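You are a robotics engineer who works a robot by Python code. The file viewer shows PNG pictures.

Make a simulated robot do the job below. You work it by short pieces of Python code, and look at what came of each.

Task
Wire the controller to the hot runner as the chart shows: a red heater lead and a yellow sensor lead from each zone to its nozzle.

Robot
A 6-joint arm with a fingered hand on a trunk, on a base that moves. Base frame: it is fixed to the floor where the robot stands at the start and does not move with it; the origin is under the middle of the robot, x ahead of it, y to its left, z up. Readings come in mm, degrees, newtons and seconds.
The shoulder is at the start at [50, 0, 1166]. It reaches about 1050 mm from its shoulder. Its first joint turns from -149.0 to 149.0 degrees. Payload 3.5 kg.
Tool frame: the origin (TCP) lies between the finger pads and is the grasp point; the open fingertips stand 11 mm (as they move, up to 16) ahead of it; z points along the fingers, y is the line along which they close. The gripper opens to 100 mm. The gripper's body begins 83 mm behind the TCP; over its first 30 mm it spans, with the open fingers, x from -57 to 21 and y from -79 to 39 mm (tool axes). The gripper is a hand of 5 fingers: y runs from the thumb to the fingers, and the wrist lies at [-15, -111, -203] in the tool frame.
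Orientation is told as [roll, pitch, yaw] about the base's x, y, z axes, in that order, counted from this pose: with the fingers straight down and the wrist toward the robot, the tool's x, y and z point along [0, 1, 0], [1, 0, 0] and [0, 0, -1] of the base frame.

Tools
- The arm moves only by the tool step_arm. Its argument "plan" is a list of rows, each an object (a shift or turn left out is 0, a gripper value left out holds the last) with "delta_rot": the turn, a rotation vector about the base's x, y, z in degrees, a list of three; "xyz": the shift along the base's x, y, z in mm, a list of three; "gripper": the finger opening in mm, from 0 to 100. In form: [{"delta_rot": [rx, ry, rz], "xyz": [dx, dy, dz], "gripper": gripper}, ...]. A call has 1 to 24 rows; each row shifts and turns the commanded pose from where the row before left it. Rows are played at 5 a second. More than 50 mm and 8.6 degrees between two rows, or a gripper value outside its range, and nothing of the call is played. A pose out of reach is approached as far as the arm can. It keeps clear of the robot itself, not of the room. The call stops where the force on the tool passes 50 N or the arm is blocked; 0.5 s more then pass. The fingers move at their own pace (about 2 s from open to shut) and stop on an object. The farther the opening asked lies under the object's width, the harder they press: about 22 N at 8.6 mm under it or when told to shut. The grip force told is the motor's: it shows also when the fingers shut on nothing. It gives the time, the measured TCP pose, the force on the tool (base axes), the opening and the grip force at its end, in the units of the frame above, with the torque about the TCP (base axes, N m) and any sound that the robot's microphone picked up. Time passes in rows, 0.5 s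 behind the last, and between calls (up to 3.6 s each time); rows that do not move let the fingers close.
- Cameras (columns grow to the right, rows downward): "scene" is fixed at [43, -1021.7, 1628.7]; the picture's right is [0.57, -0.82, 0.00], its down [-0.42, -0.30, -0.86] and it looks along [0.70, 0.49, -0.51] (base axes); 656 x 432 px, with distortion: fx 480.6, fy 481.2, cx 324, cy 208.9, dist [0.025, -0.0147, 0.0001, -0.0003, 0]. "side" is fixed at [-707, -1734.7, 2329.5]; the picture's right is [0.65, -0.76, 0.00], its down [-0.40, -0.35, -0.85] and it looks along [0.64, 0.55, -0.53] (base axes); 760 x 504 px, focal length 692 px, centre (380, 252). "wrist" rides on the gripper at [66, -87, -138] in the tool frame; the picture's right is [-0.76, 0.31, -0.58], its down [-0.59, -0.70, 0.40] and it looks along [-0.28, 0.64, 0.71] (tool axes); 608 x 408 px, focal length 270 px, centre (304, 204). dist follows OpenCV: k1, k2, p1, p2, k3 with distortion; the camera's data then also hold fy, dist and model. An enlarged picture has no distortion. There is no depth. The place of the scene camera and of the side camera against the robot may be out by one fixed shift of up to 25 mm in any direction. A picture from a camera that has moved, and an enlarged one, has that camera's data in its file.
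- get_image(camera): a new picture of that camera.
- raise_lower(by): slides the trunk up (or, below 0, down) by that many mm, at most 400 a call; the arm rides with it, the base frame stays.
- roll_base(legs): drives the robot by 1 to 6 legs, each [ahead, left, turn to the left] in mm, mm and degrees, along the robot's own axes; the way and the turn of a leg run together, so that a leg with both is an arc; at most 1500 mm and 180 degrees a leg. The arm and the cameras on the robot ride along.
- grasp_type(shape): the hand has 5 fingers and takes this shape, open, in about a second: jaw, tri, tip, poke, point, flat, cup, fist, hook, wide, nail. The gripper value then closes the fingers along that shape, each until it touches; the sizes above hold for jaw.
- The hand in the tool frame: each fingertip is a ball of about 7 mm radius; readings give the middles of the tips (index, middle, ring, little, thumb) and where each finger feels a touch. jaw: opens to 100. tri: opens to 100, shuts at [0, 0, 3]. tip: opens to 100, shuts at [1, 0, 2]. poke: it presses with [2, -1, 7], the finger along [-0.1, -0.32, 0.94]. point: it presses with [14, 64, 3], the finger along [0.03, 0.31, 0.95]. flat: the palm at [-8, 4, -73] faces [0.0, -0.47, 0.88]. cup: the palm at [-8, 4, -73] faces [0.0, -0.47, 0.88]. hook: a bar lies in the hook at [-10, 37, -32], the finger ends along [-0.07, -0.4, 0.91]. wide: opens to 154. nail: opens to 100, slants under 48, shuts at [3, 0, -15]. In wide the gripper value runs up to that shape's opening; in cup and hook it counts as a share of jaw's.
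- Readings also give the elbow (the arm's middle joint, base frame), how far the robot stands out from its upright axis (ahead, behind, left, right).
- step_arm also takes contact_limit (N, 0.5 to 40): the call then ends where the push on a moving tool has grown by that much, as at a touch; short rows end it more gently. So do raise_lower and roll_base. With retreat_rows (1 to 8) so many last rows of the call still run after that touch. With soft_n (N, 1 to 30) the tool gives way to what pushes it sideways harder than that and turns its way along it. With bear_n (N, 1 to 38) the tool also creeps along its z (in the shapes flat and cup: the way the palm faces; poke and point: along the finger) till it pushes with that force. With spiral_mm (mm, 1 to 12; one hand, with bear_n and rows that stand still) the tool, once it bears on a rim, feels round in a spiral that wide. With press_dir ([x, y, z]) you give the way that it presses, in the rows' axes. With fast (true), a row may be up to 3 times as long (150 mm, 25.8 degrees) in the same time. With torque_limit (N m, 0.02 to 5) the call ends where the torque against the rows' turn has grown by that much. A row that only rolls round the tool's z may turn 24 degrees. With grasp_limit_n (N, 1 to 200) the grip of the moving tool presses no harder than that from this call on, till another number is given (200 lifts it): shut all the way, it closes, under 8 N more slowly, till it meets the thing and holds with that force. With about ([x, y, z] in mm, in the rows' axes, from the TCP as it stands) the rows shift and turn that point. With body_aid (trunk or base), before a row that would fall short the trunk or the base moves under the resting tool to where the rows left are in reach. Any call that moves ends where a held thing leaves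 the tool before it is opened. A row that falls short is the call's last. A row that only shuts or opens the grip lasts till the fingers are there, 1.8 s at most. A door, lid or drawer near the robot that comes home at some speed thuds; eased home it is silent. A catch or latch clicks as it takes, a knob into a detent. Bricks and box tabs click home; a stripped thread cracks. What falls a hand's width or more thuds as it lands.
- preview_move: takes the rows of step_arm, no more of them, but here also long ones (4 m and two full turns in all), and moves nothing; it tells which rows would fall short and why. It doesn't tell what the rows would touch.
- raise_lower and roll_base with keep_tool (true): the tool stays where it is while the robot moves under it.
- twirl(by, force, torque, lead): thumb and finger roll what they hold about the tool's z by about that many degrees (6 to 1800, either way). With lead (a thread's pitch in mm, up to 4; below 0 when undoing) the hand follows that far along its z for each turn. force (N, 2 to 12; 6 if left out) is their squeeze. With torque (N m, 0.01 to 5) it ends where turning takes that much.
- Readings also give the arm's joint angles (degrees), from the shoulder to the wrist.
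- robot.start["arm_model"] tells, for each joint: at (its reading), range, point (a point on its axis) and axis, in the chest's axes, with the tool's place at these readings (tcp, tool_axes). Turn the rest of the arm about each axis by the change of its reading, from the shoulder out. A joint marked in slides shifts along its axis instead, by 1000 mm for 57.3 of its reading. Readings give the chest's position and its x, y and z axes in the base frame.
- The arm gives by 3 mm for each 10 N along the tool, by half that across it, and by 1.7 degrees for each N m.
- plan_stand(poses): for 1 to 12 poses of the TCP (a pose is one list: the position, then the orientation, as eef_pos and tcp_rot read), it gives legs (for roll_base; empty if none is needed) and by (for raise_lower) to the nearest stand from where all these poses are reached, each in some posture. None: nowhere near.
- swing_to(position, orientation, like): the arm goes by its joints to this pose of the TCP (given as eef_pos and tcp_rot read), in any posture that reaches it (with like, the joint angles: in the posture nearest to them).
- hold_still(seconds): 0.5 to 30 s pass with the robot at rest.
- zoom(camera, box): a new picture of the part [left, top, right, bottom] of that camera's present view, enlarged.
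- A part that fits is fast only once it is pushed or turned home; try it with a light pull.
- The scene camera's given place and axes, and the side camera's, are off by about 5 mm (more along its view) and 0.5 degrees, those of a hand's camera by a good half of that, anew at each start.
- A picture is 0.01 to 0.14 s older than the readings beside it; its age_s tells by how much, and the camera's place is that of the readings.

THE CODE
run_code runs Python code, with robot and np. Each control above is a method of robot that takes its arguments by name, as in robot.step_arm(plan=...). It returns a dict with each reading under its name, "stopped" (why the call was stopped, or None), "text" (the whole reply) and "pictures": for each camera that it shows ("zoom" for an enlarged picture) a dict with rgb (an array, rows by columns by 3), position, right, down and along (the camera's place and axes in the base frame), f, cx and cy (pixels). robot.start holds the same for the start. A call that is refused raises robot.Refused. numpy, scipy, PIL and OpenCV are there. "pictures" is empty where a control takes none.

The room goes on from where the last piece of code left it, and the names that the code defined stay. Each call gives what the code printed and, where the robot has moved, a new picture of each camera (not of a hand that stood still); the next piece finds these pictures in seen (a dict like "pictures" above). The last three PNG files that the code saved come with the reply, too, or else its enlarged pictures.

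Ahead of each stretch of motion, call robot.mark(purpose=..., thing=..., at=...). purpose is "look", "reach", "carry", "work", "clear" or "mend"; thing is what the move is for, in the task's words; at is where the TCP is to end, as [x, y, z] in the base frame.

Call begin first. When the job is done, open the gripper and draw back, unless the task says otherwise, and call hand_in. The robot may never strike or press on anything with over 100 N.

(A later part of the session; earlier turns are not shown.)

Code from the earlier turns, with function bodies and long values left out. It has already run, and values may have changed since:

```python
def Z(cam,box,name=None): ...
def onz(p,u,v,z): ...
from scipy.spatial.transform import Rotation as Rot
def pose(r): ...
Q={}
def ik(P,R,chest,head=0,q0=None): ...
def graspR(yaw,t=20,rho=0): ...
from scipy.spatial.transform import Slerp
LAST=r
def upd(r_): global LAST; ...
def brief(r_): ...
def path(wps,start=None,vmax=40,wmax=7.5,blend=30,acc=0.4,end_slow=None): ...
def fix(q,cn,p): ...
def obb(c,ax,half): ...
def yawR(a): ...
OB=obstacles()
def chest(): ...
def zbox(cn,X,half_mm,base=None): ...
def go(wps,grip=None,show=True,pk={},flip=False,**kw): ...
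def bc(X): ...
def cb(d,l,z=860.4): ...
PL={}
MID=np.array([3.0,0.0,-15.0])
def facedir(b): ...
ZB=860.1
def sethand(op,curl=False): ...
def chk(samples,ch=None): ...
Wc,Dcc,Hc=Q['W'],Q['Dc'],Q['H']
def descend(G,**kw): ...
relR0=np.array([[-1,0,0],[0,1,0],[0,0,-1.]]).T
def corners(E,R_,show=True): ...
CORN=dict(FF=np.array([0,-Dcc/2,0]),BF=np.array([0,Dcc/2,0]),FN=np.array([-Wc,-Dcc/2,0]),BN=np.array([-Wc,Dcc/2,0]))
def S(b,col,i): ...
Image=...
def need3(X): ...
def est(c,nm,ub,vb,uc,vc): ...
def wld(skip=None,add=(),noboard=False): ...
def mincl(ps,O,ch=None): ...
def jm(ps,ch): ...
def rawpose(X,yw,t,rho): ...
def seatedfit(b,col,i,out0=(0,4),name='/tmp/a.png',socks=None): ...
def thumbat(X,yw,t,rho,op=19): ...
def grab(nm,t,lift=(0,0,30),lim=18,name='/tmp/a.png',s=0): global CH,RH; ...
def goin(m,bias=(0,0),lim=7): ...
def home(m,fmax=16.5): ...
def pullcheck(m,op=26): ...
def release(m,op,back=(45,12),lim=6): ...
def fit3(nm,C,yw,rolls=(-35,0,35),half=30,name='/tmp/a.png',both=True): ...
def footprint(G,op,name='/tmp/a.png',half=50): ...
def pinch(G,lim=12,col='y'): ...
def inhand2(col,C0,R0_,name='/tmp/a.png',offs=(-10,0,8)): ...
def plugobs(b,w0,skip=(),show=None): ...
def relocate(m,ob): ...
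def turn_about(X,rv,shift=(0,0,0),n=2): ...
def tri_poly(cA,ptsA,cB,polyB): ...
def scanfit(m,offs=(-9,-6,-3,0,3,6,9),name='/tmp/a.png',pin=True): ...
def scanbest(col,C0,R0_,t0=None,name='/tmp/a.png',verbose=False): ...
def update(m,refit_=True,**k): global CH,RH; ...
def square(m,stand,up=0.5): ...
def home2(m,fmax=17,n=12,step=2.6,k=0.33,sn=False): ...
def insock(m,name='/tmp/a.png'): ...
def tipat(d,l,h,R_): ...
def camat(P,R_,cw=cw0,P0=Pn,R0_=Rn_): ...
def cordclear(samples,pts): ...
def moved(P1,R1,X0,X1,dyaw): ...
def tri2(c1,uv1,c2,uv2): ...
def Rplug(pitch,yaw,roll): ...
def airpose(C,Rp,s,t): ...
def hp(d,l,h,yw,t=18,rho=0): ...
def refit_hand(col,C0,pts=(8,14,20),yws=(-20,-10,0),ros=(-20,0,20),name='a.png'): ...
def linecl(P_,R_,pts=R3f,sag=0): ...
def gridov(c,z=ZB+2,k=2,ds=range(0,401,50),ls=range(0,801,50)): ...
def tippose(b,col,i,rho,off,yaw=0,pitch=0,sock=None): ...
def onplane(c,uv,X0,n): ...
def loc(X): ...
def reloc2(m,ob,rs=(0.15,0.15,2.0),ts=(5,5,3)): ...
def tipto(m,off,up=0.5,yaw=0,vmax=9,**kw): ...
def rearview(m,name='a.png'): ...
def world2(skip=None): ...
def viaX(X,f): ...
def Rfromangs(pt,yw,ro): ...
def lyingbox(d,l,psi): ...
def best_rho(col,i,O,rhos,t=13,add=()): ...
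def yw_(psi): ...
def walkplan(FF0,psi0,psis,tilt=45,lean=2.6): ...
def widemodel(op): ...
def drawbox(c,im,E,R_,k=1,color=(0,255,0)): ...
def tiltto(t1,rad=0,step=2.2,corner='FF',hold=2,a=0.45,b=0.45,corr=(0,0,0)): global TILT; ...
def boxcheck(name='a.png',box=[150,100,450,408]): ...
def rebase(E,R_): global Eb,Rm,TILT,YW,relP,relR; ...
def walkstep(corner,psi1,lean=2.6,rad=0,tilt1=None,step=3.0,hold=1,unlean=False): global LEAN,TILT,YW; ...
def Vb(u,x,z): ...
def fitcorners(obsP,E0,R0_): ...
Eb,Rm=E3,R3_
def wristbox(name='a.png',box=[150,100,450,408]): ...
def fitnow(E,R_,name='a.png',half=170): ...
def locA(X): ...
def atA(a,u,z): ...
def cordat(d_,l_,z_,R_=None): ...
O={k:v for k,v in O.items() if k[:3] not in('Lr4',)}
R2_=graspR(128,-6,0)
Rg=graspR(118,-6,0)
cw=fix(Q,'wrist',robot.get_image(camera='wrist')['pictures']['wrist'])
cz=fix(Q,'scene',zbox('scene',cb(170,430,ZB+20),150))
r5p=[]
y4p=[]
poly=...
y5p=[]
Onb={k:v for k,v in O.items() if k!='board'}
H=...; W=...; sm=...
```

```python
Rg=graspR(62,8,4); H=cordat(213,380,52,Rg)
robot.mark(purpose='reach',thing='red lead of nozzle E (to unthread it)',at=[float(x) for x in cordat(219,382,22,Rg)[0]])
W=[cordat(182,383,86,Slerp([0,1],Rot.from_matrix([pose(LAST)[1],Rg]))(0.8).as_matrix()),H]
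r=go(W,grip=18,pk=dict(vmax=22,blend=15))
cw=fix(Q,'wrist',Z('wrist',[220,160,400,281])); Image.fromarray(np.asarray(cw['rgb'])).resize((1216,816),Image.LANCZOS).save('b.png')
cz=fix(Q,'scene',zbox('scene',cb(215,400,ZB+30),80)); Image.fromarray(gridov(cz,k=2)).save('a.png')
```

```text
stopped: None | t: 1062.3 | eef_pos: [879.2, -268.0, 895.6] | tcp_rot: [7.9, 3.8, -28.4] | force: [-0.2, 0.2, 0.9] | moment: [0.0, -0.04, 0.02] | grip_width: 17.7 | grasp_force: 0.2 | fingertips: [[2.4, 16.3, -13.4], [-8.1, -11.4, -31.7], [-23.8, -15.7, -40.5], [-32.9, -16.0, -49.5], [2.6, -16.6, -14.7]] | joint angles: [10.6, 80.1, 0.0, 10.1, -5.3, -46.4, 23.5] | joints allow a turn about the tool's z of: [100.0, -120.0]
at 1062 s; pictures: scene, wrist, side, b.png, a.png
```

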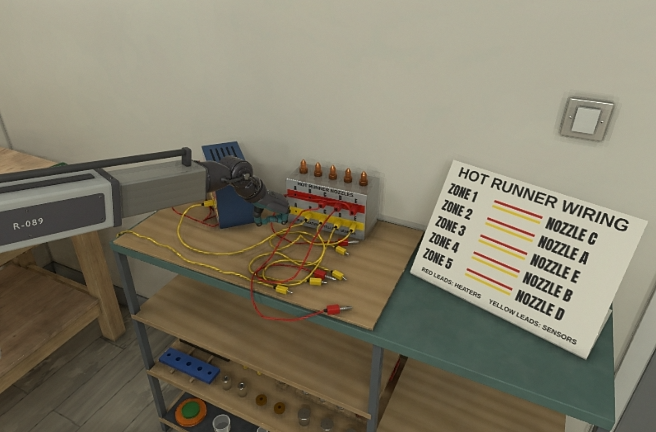

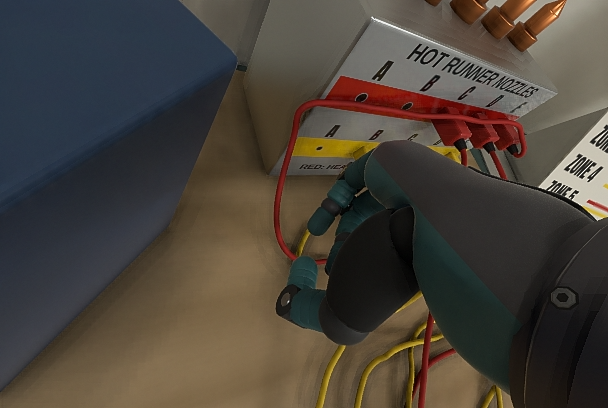

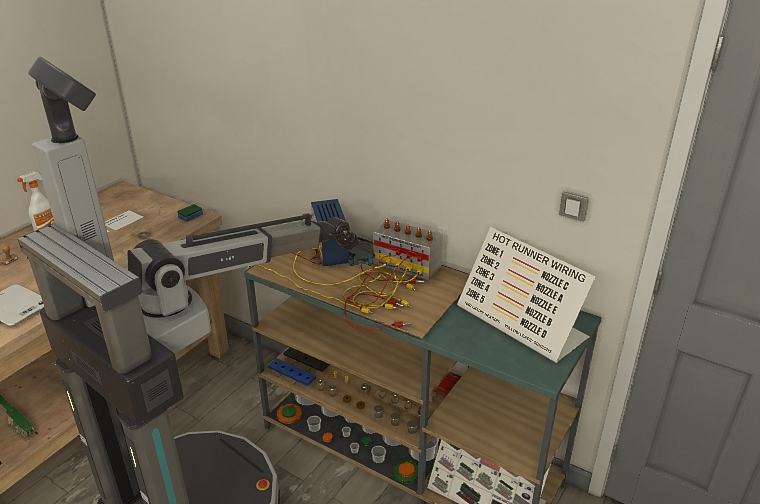

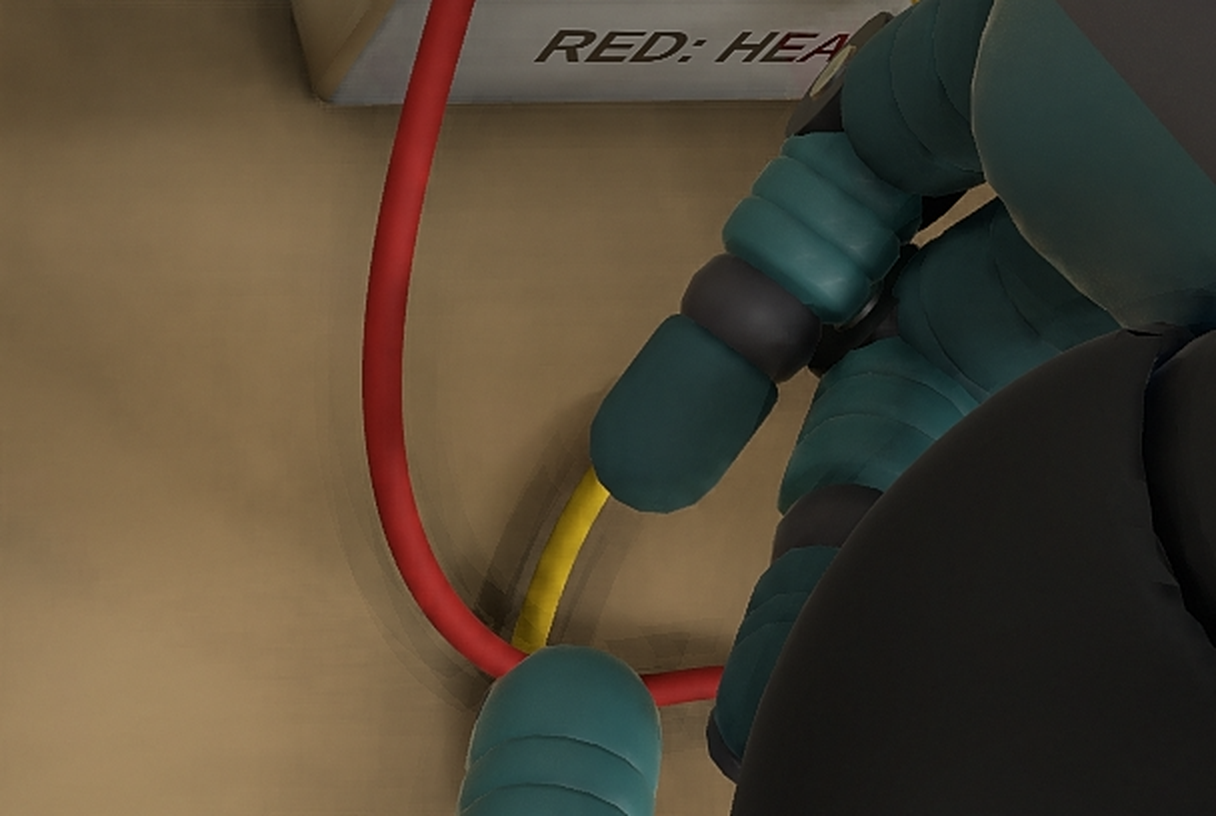

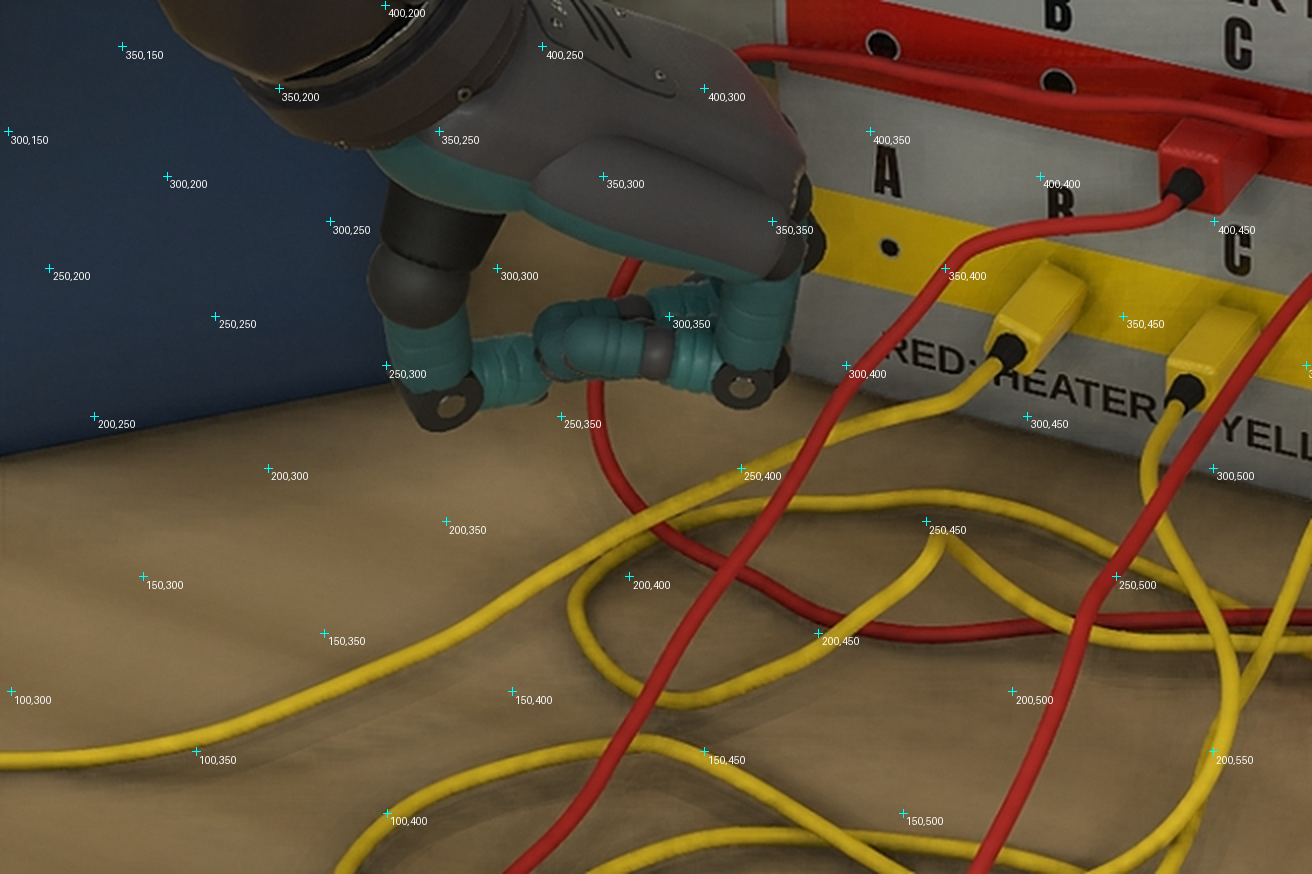

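```python
poly=np.array([(680,190),(635,260),(610,320),(596,385),(598,440),(615,485),(650,522),(700,553),(760,585),(830,618),(900,634)])/2
for e,X in tri_poly(cw,np.array([(450,5),(415,140),(388,280),(382,400),(395,510),(425,585),(465,635),(510,664),(660,689),(715,683)])/2,cz,poly): print(round(e,1),bc(X).round(1),(X[2]-ZB).round(1))
```

```text
0.0 [269.3 373.8] 59.7
0.1 [259.  371.2] 51.6
0.0 [248.5 369.9] 42.2
0.0 [273.  412.6] -52.8
0.0 [230.4 373.7] 25.3
0.0 [223.6 377.9] 19.9
0.0 [221.3 388.9] 4.8
0.0 [216.2 391. ] 10.0
0.0 [212.  412.9] 4.4
0.0 [212.2 422.6] 1.8
at 1062 s; pictures: none, as the robot has not moved
```

```python
G=cordat(223.5,378,19,Rg)
r=descend(G)
r=upd(robot.step_arm(plan=[{'gripper':0}],grasp_limit_n=14)); brief(r)
pz=Z('wrist',[270,210,372,278],'a.png')
```

```text
down [887.6, -265.1, 862.8] [-0.3, -0.1, -0.1] None None
stopped: None | t: 1065.5 | eef_pos: [887.6, -265.1, 862.8] | tcp_rot: [7.9, 4.0, -28.0] | force: [0.2, -0.6, 0.2] | mean force: [-0.25, -0.19, 0.03] | moment: [-0.02, 0.02, -0.01] | grip_width: 0.2 | grasp_force: 14.2 | fingertips: [[3.8, 5.5, -14.8], [-8.1, -11.4, -31.7], [-23.8, -15.7, -40.5], [-32.9, -16.0, -49.5], [2.0, -9.4, -14.8]] | joint angles: [10.3, 77.5, 0.0, 11.0, -5.2, -44.0, 23.6] | joints allow a turn about the tool's z of: [90.0, -110.0]
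at 1066 s; pictures: scene, wrist, side, a.png
```

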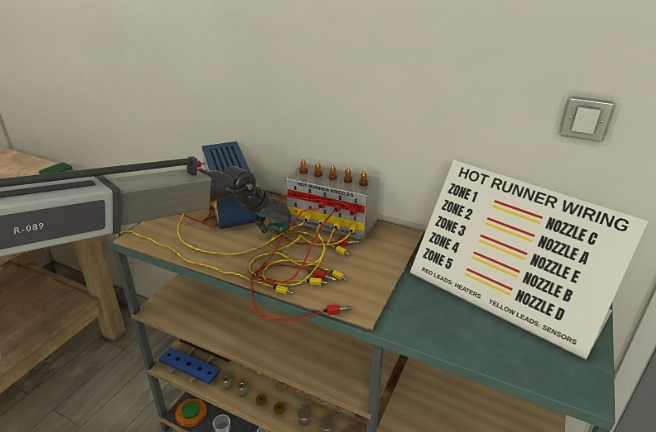

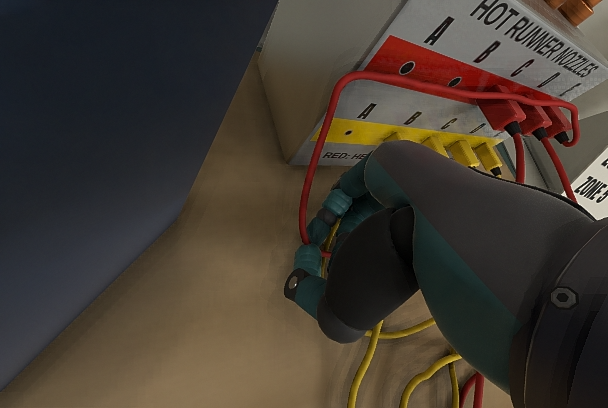

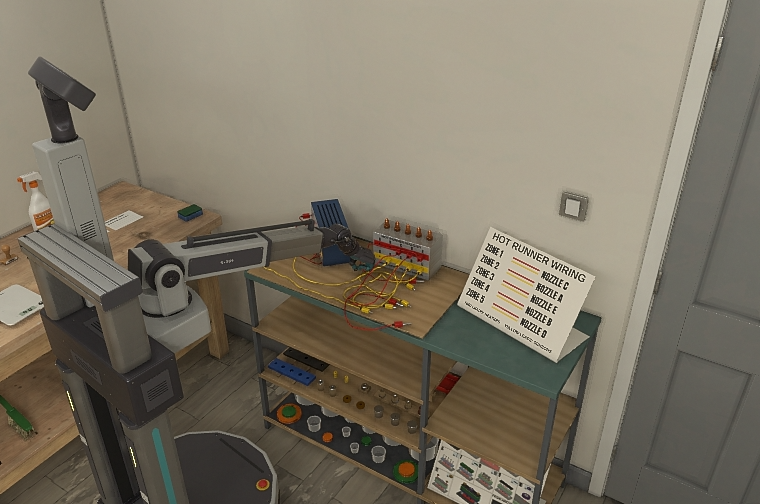

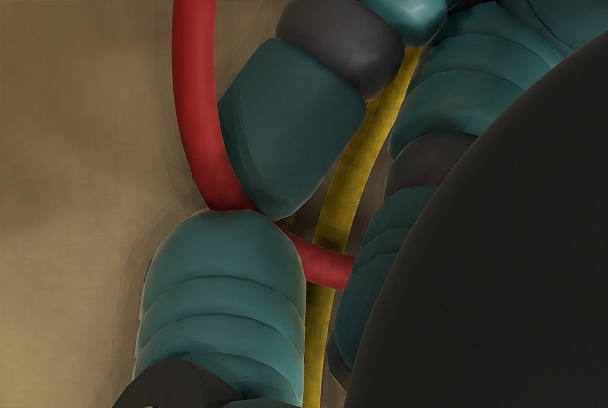

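```python
sethand(2,True)
R3=graspR(55,5,4)
W=[cordat(220,350,40,Rg),cordat(220,340,110,R3),cordat(224,328,165,R3)]
sm=path(W,vmax=14,blend=15); print(chk(sm),mincl(sm,Onb))
robot.mark(purpose='work',thing='red lead of nozzle E (unthread it)',at=[float(x) for x in W[-1][0]])
r=go(W,pk=dict(vmax=14,blend=15))
cz=fix(Q,'scene',zbox('scene',cb(225,440,ZB+70),150)); Image.fromarray(np.asarray(cz['rgb'])).resize((1312,864),Image.LANCZOS).save('a.png')
```

```text
[] (14.9, 'c', 16)
stopped: None | t: 1069.0 | eef_pos: [879.1, -213.7, 1010.5] | tcp_rot: [5.1, 4.0, -34.8] | force: [-0.1, -1.5, 0.9] | moment: [-0.02, 0.01, 0.01] | grip_width: 0.2 | grasp_force: 14.2 | fingertips: [[4.9, 4.5, -17.3], [-7.9, -15.2, -49.2], [-23.4, -19.2, -54.6], [-32.4, -17.5, -62.4], [3.1, -6.7, -16.2]] | joint angles: [4.1, 90.2, 0.0, 9.5, -14.7, -60.0, 36.9] | joints allow a turn about the tool's z of: [100.0, -140.0]
at 1069 s; pictures: scene, wrist, side, a.png
```

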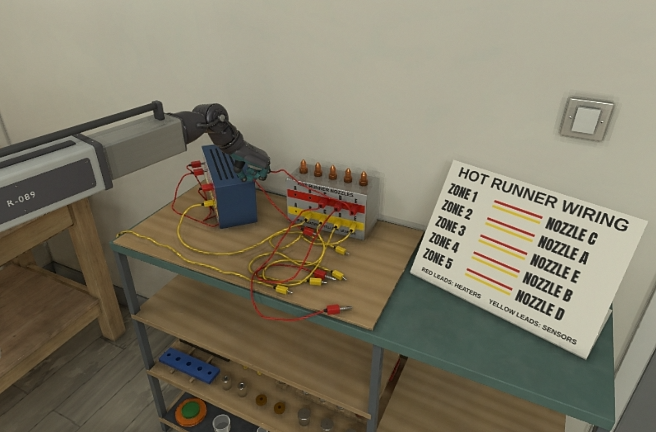

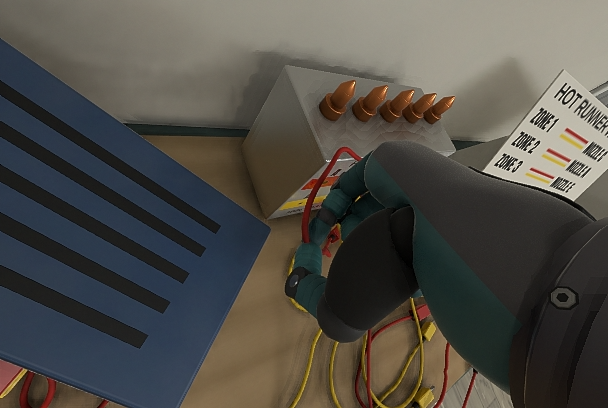

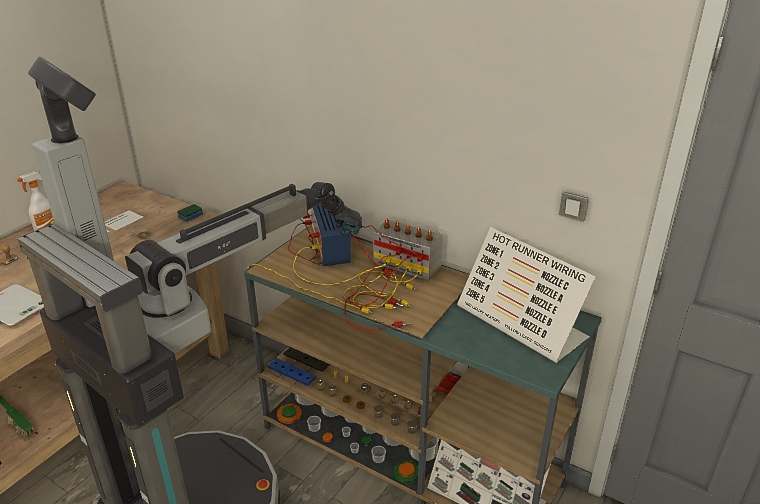

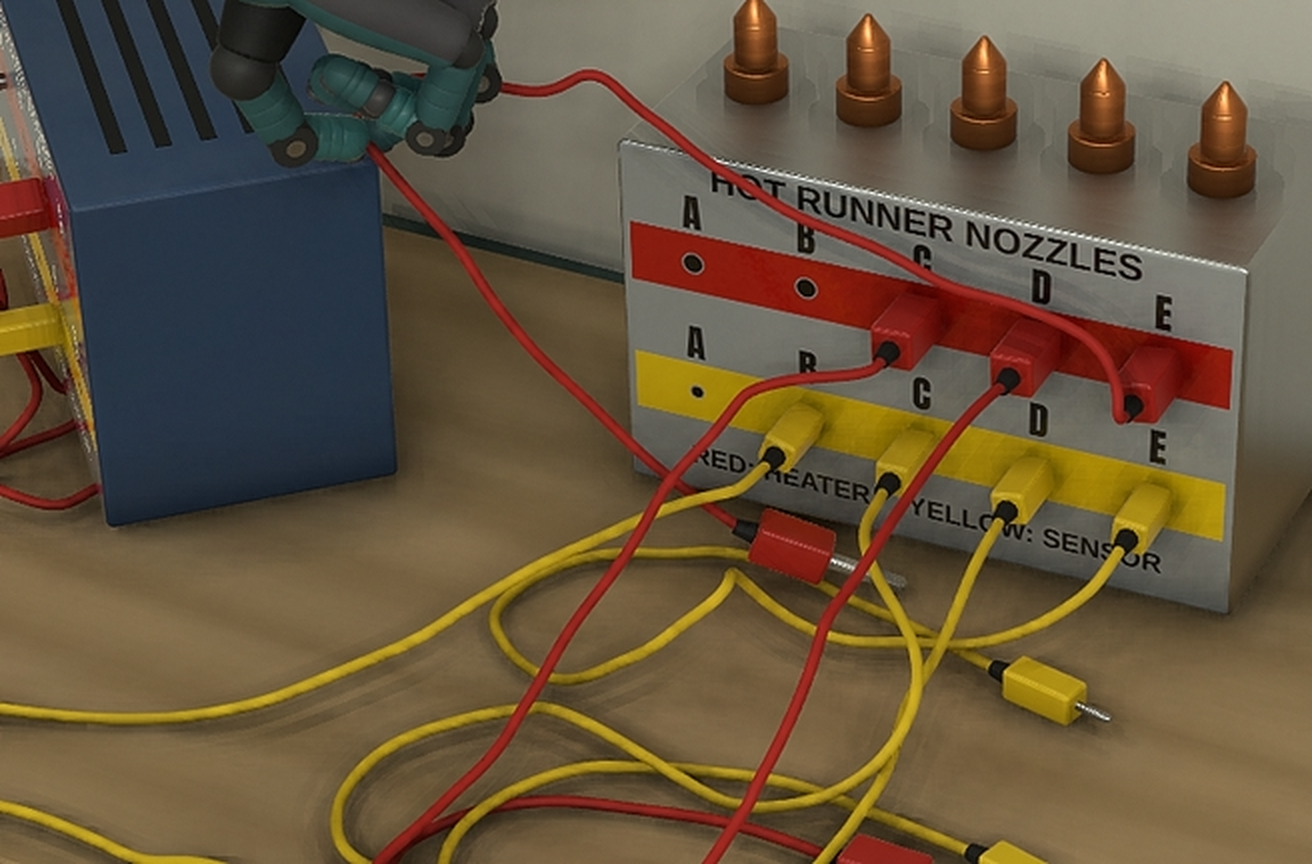

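```python
W=[cordat(226,315,198,R3),cordat(226,322,238,R3)]
r=go(W,pk=dict(vmax=9,blend=10))
cz=fix(Q,'scene',zbox('scene',cb(225,420,ZB+120),190)); Image.fromarray(np.asarray(cz['rgb'])).resize((1312,864),Image.LANCZOS).save('a.png')
```

```text
stopped: None | t: 1071.3 | eef_pos: [878.2, -208.2, 1076.8] | tcp_rot: [5.1, 4.0, -34.8] | force: [0.6, -0.8, -0.7] | moment: [0.03, 0.03, -0.05] | grip_width: 0.2 | grasp_force: 13.6 | fingertips: [[4.9, 4.5, -17.3], [-7.9, -15.2, -49.2], [-23.4, -19.2, -54.6], [-32.4, -17.5, -62.4], [3.1, -6.7, -16.2]] | joint angles: [3.6, 96.4, 0.0, 9.8, -14.2, -66.1, 35.7] | joints allow a turn about the tool's z of: [80.0, -90.0]
at 1071 s; pictures: scene, wrist, side, a.png
```

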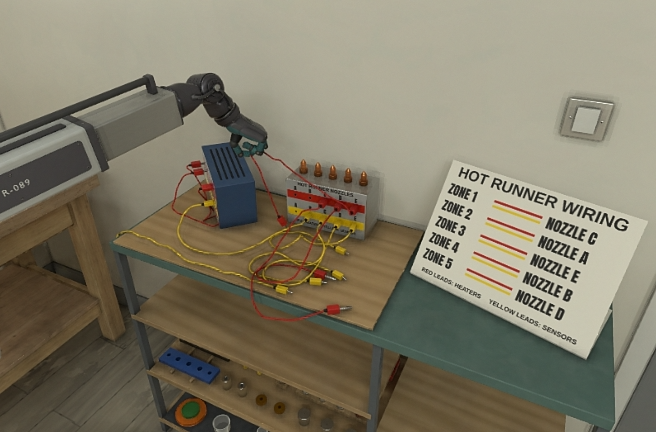

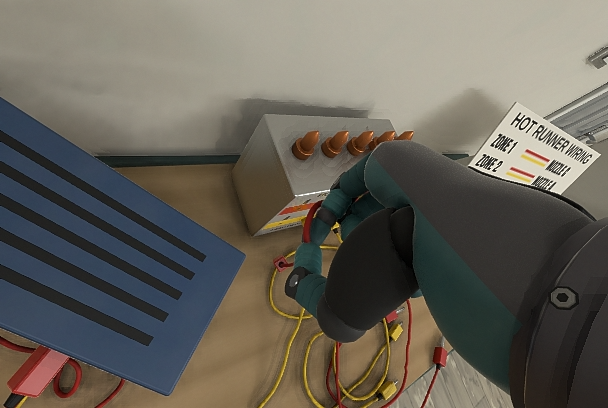

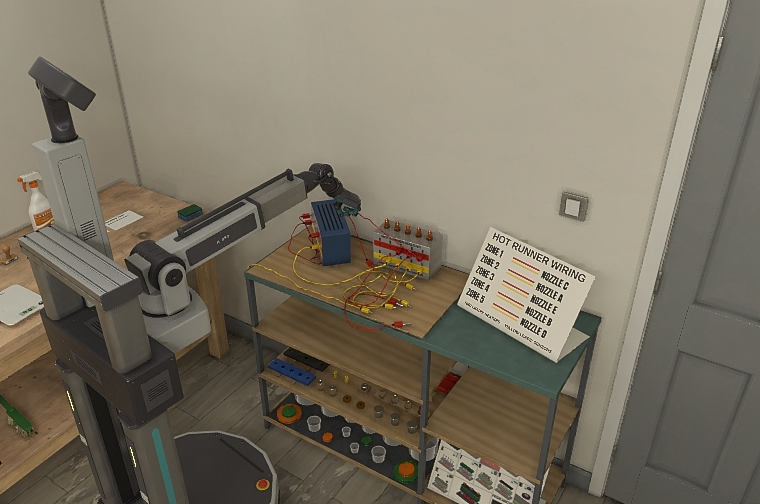

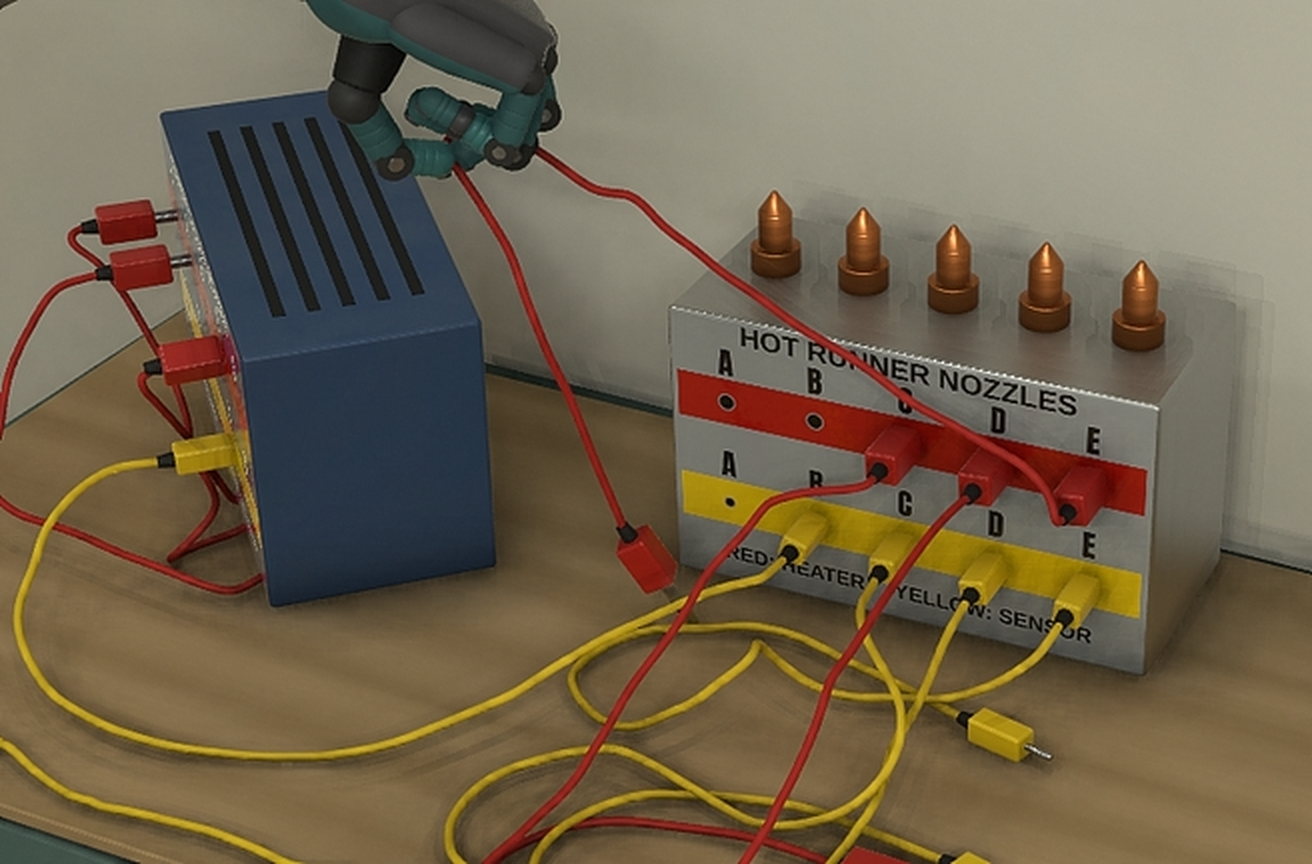

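```python
print(bc(OB['sign']['c']) if isinstance(OB['sign'],dict) and 'c' in OB['sign'] else OB['sign'])
for yw,t,rho in ((45,5,4),(45,5,-20),(45,5,20),(55,0,-25),(30,10,-20),(55,0,25)):
    R4=graspR(yw,t,rho)
    for dl in ((250,720,90),(290,720,50)):
        p=cordat(*dl,R4); print(yw,t,rho,dl,ik(*p,*chest()).round(1),mincl([p],Onb))
```

```text
(array([1039.3,   76.6,  892. ]), array([[ 1. , -0.2,  0. ],
       [ 0.2,  1. ,  0. ],
       [ 0. ,  0. ,  1. ]]), array([ 5., 58., 32.]))
45 5 4 (250, 720, 90) [ 29.3  85.    0.   20.9  -6.2 -52.1  20.3] (40, '', 0)
45 5 4 (290, 720, 50) [ 27.7  82.6   0.   22.9  -7.5 -49.9  22.7] (27.2, 'Rr5', 0)
45 5 -20 (250, 720, 90) [ 27.9  80.5   0.   17.5 -25.1 -26.1  35.3] (40, '', 0)
45 5 -20 (290, 720, 50) [ 26.2  78.2   0.   19.7 -30.2 -24.8  41.3] (21.8, 'Rr5', 1)
45 5 20 (250, 720, 90) [ 30.3  86.5   0.   23.9  -0.6 -68.9  17.6] (40, '', 0)
45 5 20 (290, 720, 50) [ 28.8  84.2   0.   25.9  -1.2 -66.6  19.3] (28.9, 'Rr5', 0)
55 0 -25 (250, 720, 90) [ 28.8  79.5   0.   17.  -18.8 -18.5  21. ] (40, '', 0)
55 0 -25 (290, 720, 50) [ 27.   77.1   0.   19.3 -26.2 -17.   29.1] (19.3, 'Rr5', 1)
30 10 -20 (250, 720, 90) [ 25.8  80.3   0.   17.7 -42.4 -32.4  62.8] (40, '', 0)
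30 10 -20 (290, 720, 50) [ 24.2  78.    0.   20.  -46.5 -31.8  67.9] (4.8, 'h', 16)
55 0 25 (250, 720, 90) [ 29.9  86.9   0.   25.3  -1.2 -74.9   5.7] (40, '', 0)
55 0 25 (290, 720, 50) [ 28.4  84.6   0.   27.3  -1.6 -72.7   7.3] (28.6, 'Rr5', 3)
at 1071 s; pictures: none, as the robot has not moved
```

```python
cs=fix(Q,'scene',seen['scene']); cw=fix(Q,'wrist',seen['wrist'])
Xt,e=tri2(cs,(453.5,161),cw,(515,102)); print(bc(Xt).round(),Xt[2]-ZB,e)
Xb=onz(cs,409.5,265,ZB-16); print(bc(Xb).round())
```

```text
[384. 818.] 250.9240480242505 2.041837495325015
[277. 766.]
at 1071 s; pictures: none, as the robot has not moved
```

```python
OB['chart']=obb((Xt+Xb)/2+yawR(-50)[:,0]*200,np.eye(3),[1,1,1]); del OB['chart']
PL.pop('Rr5',None); O=world2(); O={k:v for k,v in O.items() if k[:3]!='Lr4'}; Onb={k:v for k,v in O.items() if k!='board'}
R4=graspR(48,5,-8); R5=graspR(45,5,-20)
W=[cordat(222,350,275,R3),cordat(205,410,325,R3),cordat(175,500,372,R4),cordat(150,610,368,R4),cordat(110,690,310,R4)]
E5=cb(265,599,ZB+100)
sm=path(W,vmax=22,blend=25); print(chk(sm),mincl(sm,Onb),[int(np.linalg.norm(p+R_@MID-E5)) for p,R_ in sm])
robot.mark(purpose='carry',thing='red lead of nozzle E (to the free side)',at=[float(x) for x in cordat(285,695,110,R5)[0]])
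r=go(W,pk=dict(vmax=22,blend=25,acc=0.3))
cz=fix(Q,'scene',zbox('scene',cb(170,620,ZB+150),260)); Image.fromarray(gridov(cz,k=2)).save('a.png')
```

```text
[] (40, '', 0) [307, 305, 303, 301, 298, 297, 296, 295, 294, 295, 297, 298, 295, 291, 289, 288, 288, 285, 280, 277, 275, 275, 275]
stopped: None | t: 1076.9 | eef_pos: [826.6, -594.1, 1157.1] | tcp_rot: [5.1, -8.0, -42.4] | force: [0.1, 0.2, -0.2] | moment: [-0.02, -0.01, 0.0] | grip_width: 0.2 | grasp_force: 13.9 | fingertips: [[4.9, 4.5, -17.3], [-7.9, -15.2, -49.2], [-23.4, -19.2, -54.6], [-32.4, -17.5, -62.4], [3.1, -6.7, -16.2]] | joint angles: [34.2, 100.4, 0.0, 12.2, -2.5, -55.1, 10.5] | joints allow a turn about the tool's z of: [90.0, -90.0]
at 1077 s; pictures: scene, wrist, side, a.png
```

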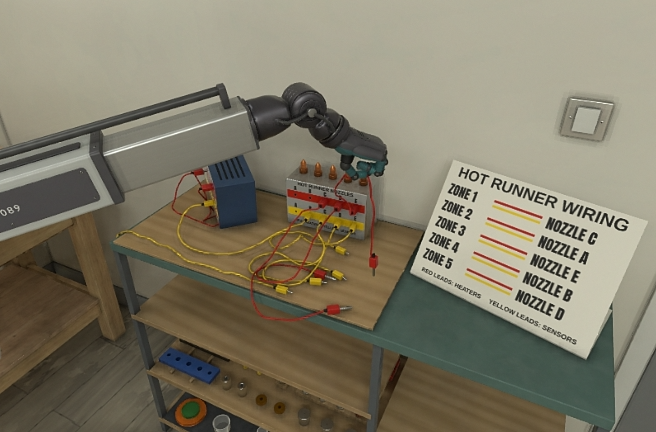

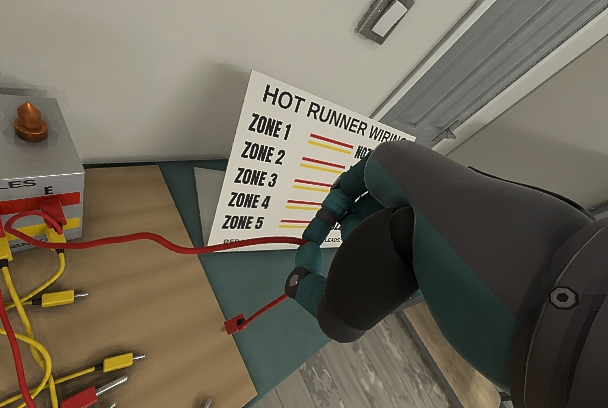

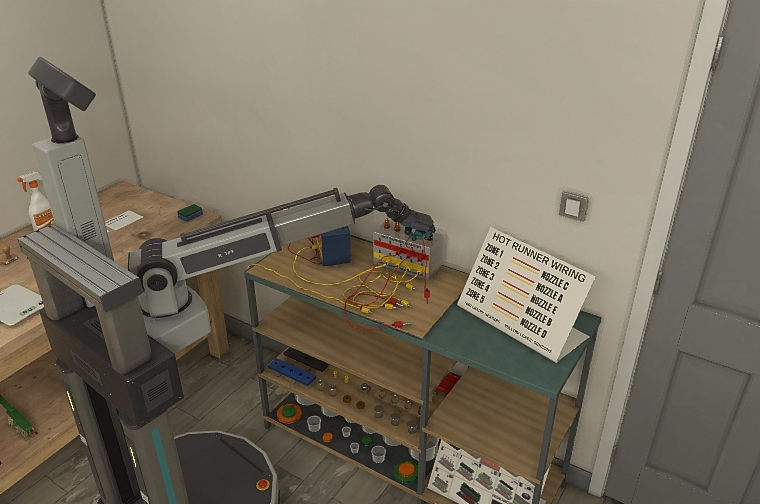

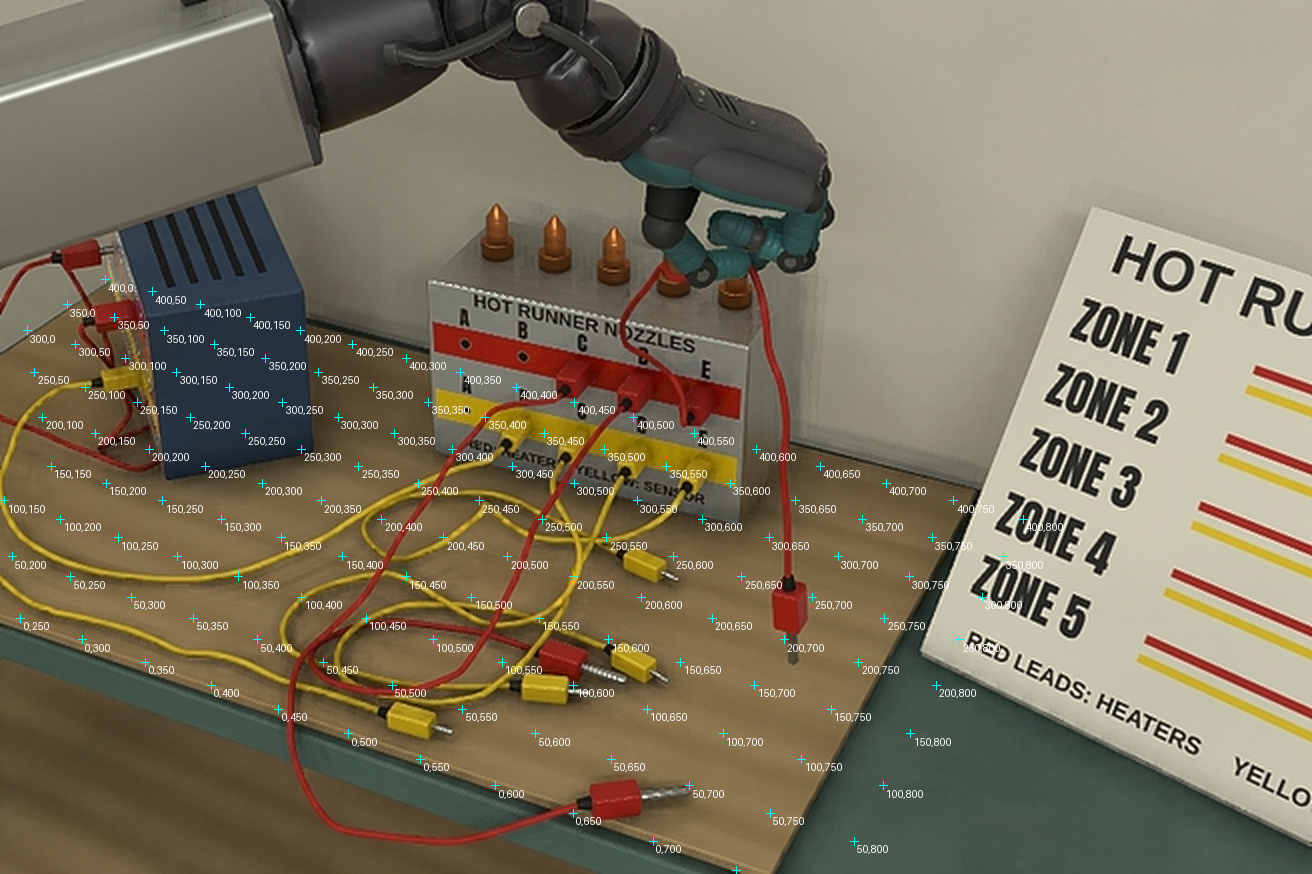

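```python
cw=fix(Q,'wrist',seen['wrist'])
X,e=tri2(cz,(790/2,610/2),cw,(234,324)); print(bc(X).round(),(X[2]-ZB).round(),e)
```

```text
[106. 732.] 101.0 4.3445689366550155
at 1077 s; pictures: none, as the robot has not moved
```

```python
W=[cordat(102,672,250,R4),cordat(170,680,226,R4),cordat(235,688,180,R5),cordat(283,692,112,R5)]
sm=path(W,vmax=16,blend=15); print(chk(sm),mincl(sm,Onb))
r=go(W,pk=dict(vmax=16,blend=15))
cz=fix(Q,'scene',zbox('scene',cb(200,650,ZB+60),200)); Image.fromarray(gridov(cz,k=2)).save('a.png')
```

```text
[] (40, '', 0)
stopped: None | t: 1086.3 | eef_pos: [994.9, -569.6, 956.8] | tcp_rot: [4.8, -19.8, -44.8] | force: [0.4, 0.1, 0.2] | moment: [-0.01, 0.02, 0.0] | grip_width: 0.2 | grasp_force: 14.0 | fingertips: [[4.9, 4.5, -17.3], [-7.9, -15.2, -49.2], [-23.4, -19.2, -54.6], [-32.4, -17.5, -62.4], [3.1, -6.7, -16.2]] | joint angles: [24.9, 82.3, 0.0, 17.8, -27.7, -29.2, 38.7] | joints allow a turn about the tool's z of: [30.0, -10.0]
at 1086 s; pictures: scene, wrist, side, a.png
```

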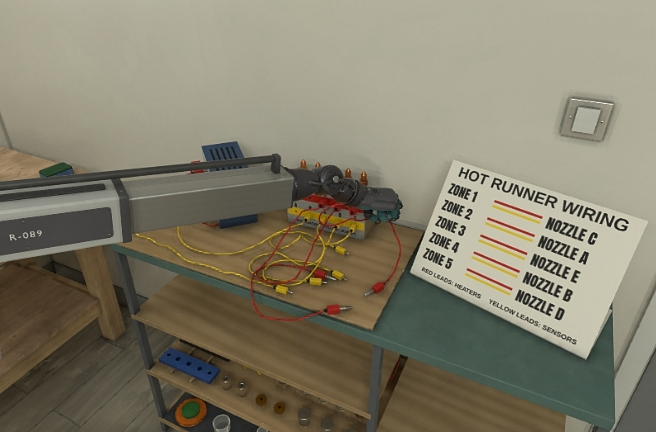

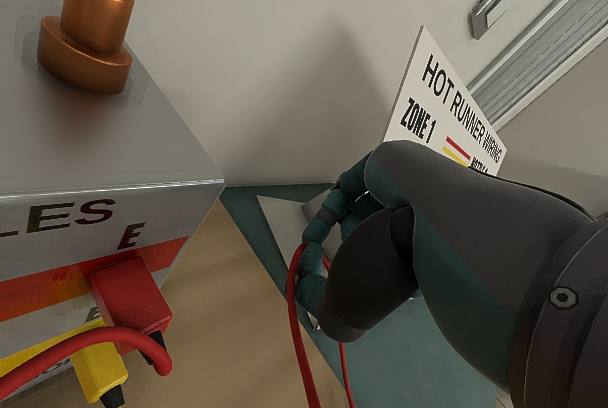

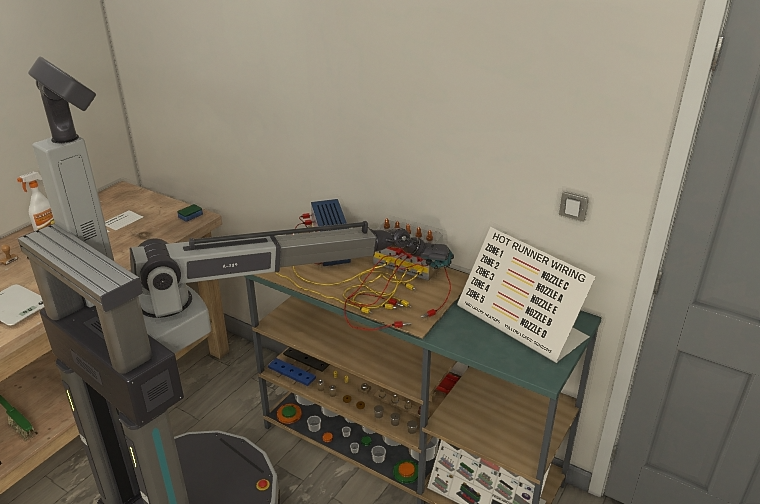

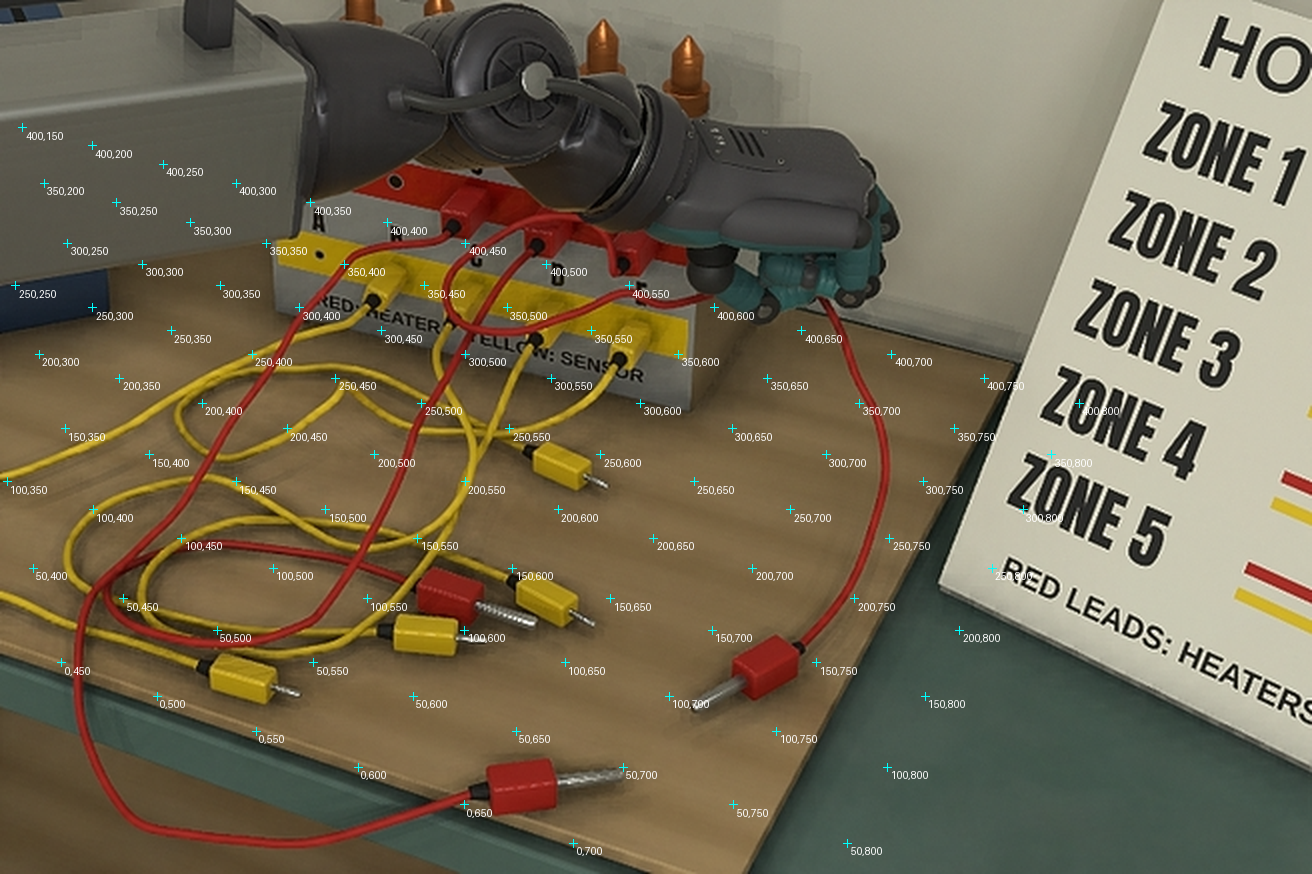

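```python
print(CORN,Wc,Dcc,Hc); print(relR0.round(2)); corners(Eb,Rm)
```

```text
{'FF': array([  0. , -54.5,   0. ]), 'BF': array([ 0. , 54.5,  0. ]), 'FN': array([-238.2,  -54.5,    0. ]), 'BN': array([-238.2,   54.5,    0. ])} 238.2109050983751 109.02033971307232 144.52779616254162
[[-1.  0.  0.]
 [ 0.  1.  0.]
 [ 0.  0. -1.]]
{'FF': ([174.0, 235.0], np.float64(-0.4)), 'BF': ([254.0, 309.0], np.float64(-0.8)), 'FN': ([336.0, 61.0], np.float64(20.5)), 'BN': ([416.0, 136.0], np.float64(20.1))}
at 1086 s; pictures: none, as the robot has not moved
```

```python
r=upd(robot.step_arm(plan=[{'gripper':20}])); sethand(20)
R6=graspR(52,2,-5)
W=[cordat(280,690,165,R5),cordat(235,600,255,R6),cordat(235,400,285,graspR(55,0,0))]
sm=path(W,vmax=36); print(chk(sm),mincl(sm,Onb))
robot.mark(purpose='clear',thing='red lead of nozzle E',at=[float(x) for x in W[-1][0]])
r=go(W,pk=dict(vmax=36,acc=0.25))
cz=fix(Q,'scene',zbox('scene',cb(200,560,ZB+60),240)); Image.fromarray(gridov(cz,k=2)).save('a.png')
```

```text
[] (40, '', 0)
stopped: None | t: 1091.6 | eef_pos: [901.0, -287.4, 1128.3] | tcp_rot: [0.2, -0.4, -34.8] | force: [-0.3, -0.2, -0.2] | moment: [0.02, -0.01, -0.03] | grip_width: 20.4 | grasp_force: 0.2 | fingertips: [[3.2, 16.8, -14.2], [-8.9, -11.5, -33.2], [-23.7, -15.9, -39.9], [-33.3, -16.2, -48.9], [2.2, -17.9, -14.8]] | joint angles: [8.2, 99.9, 0.0, 11.6, -17.3, -66.7, 29.2] | joints allow a turn about the tool's z of: [80.0, -80.0]
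at 1092 s; pictures: scene, wrist, side, a.png
```

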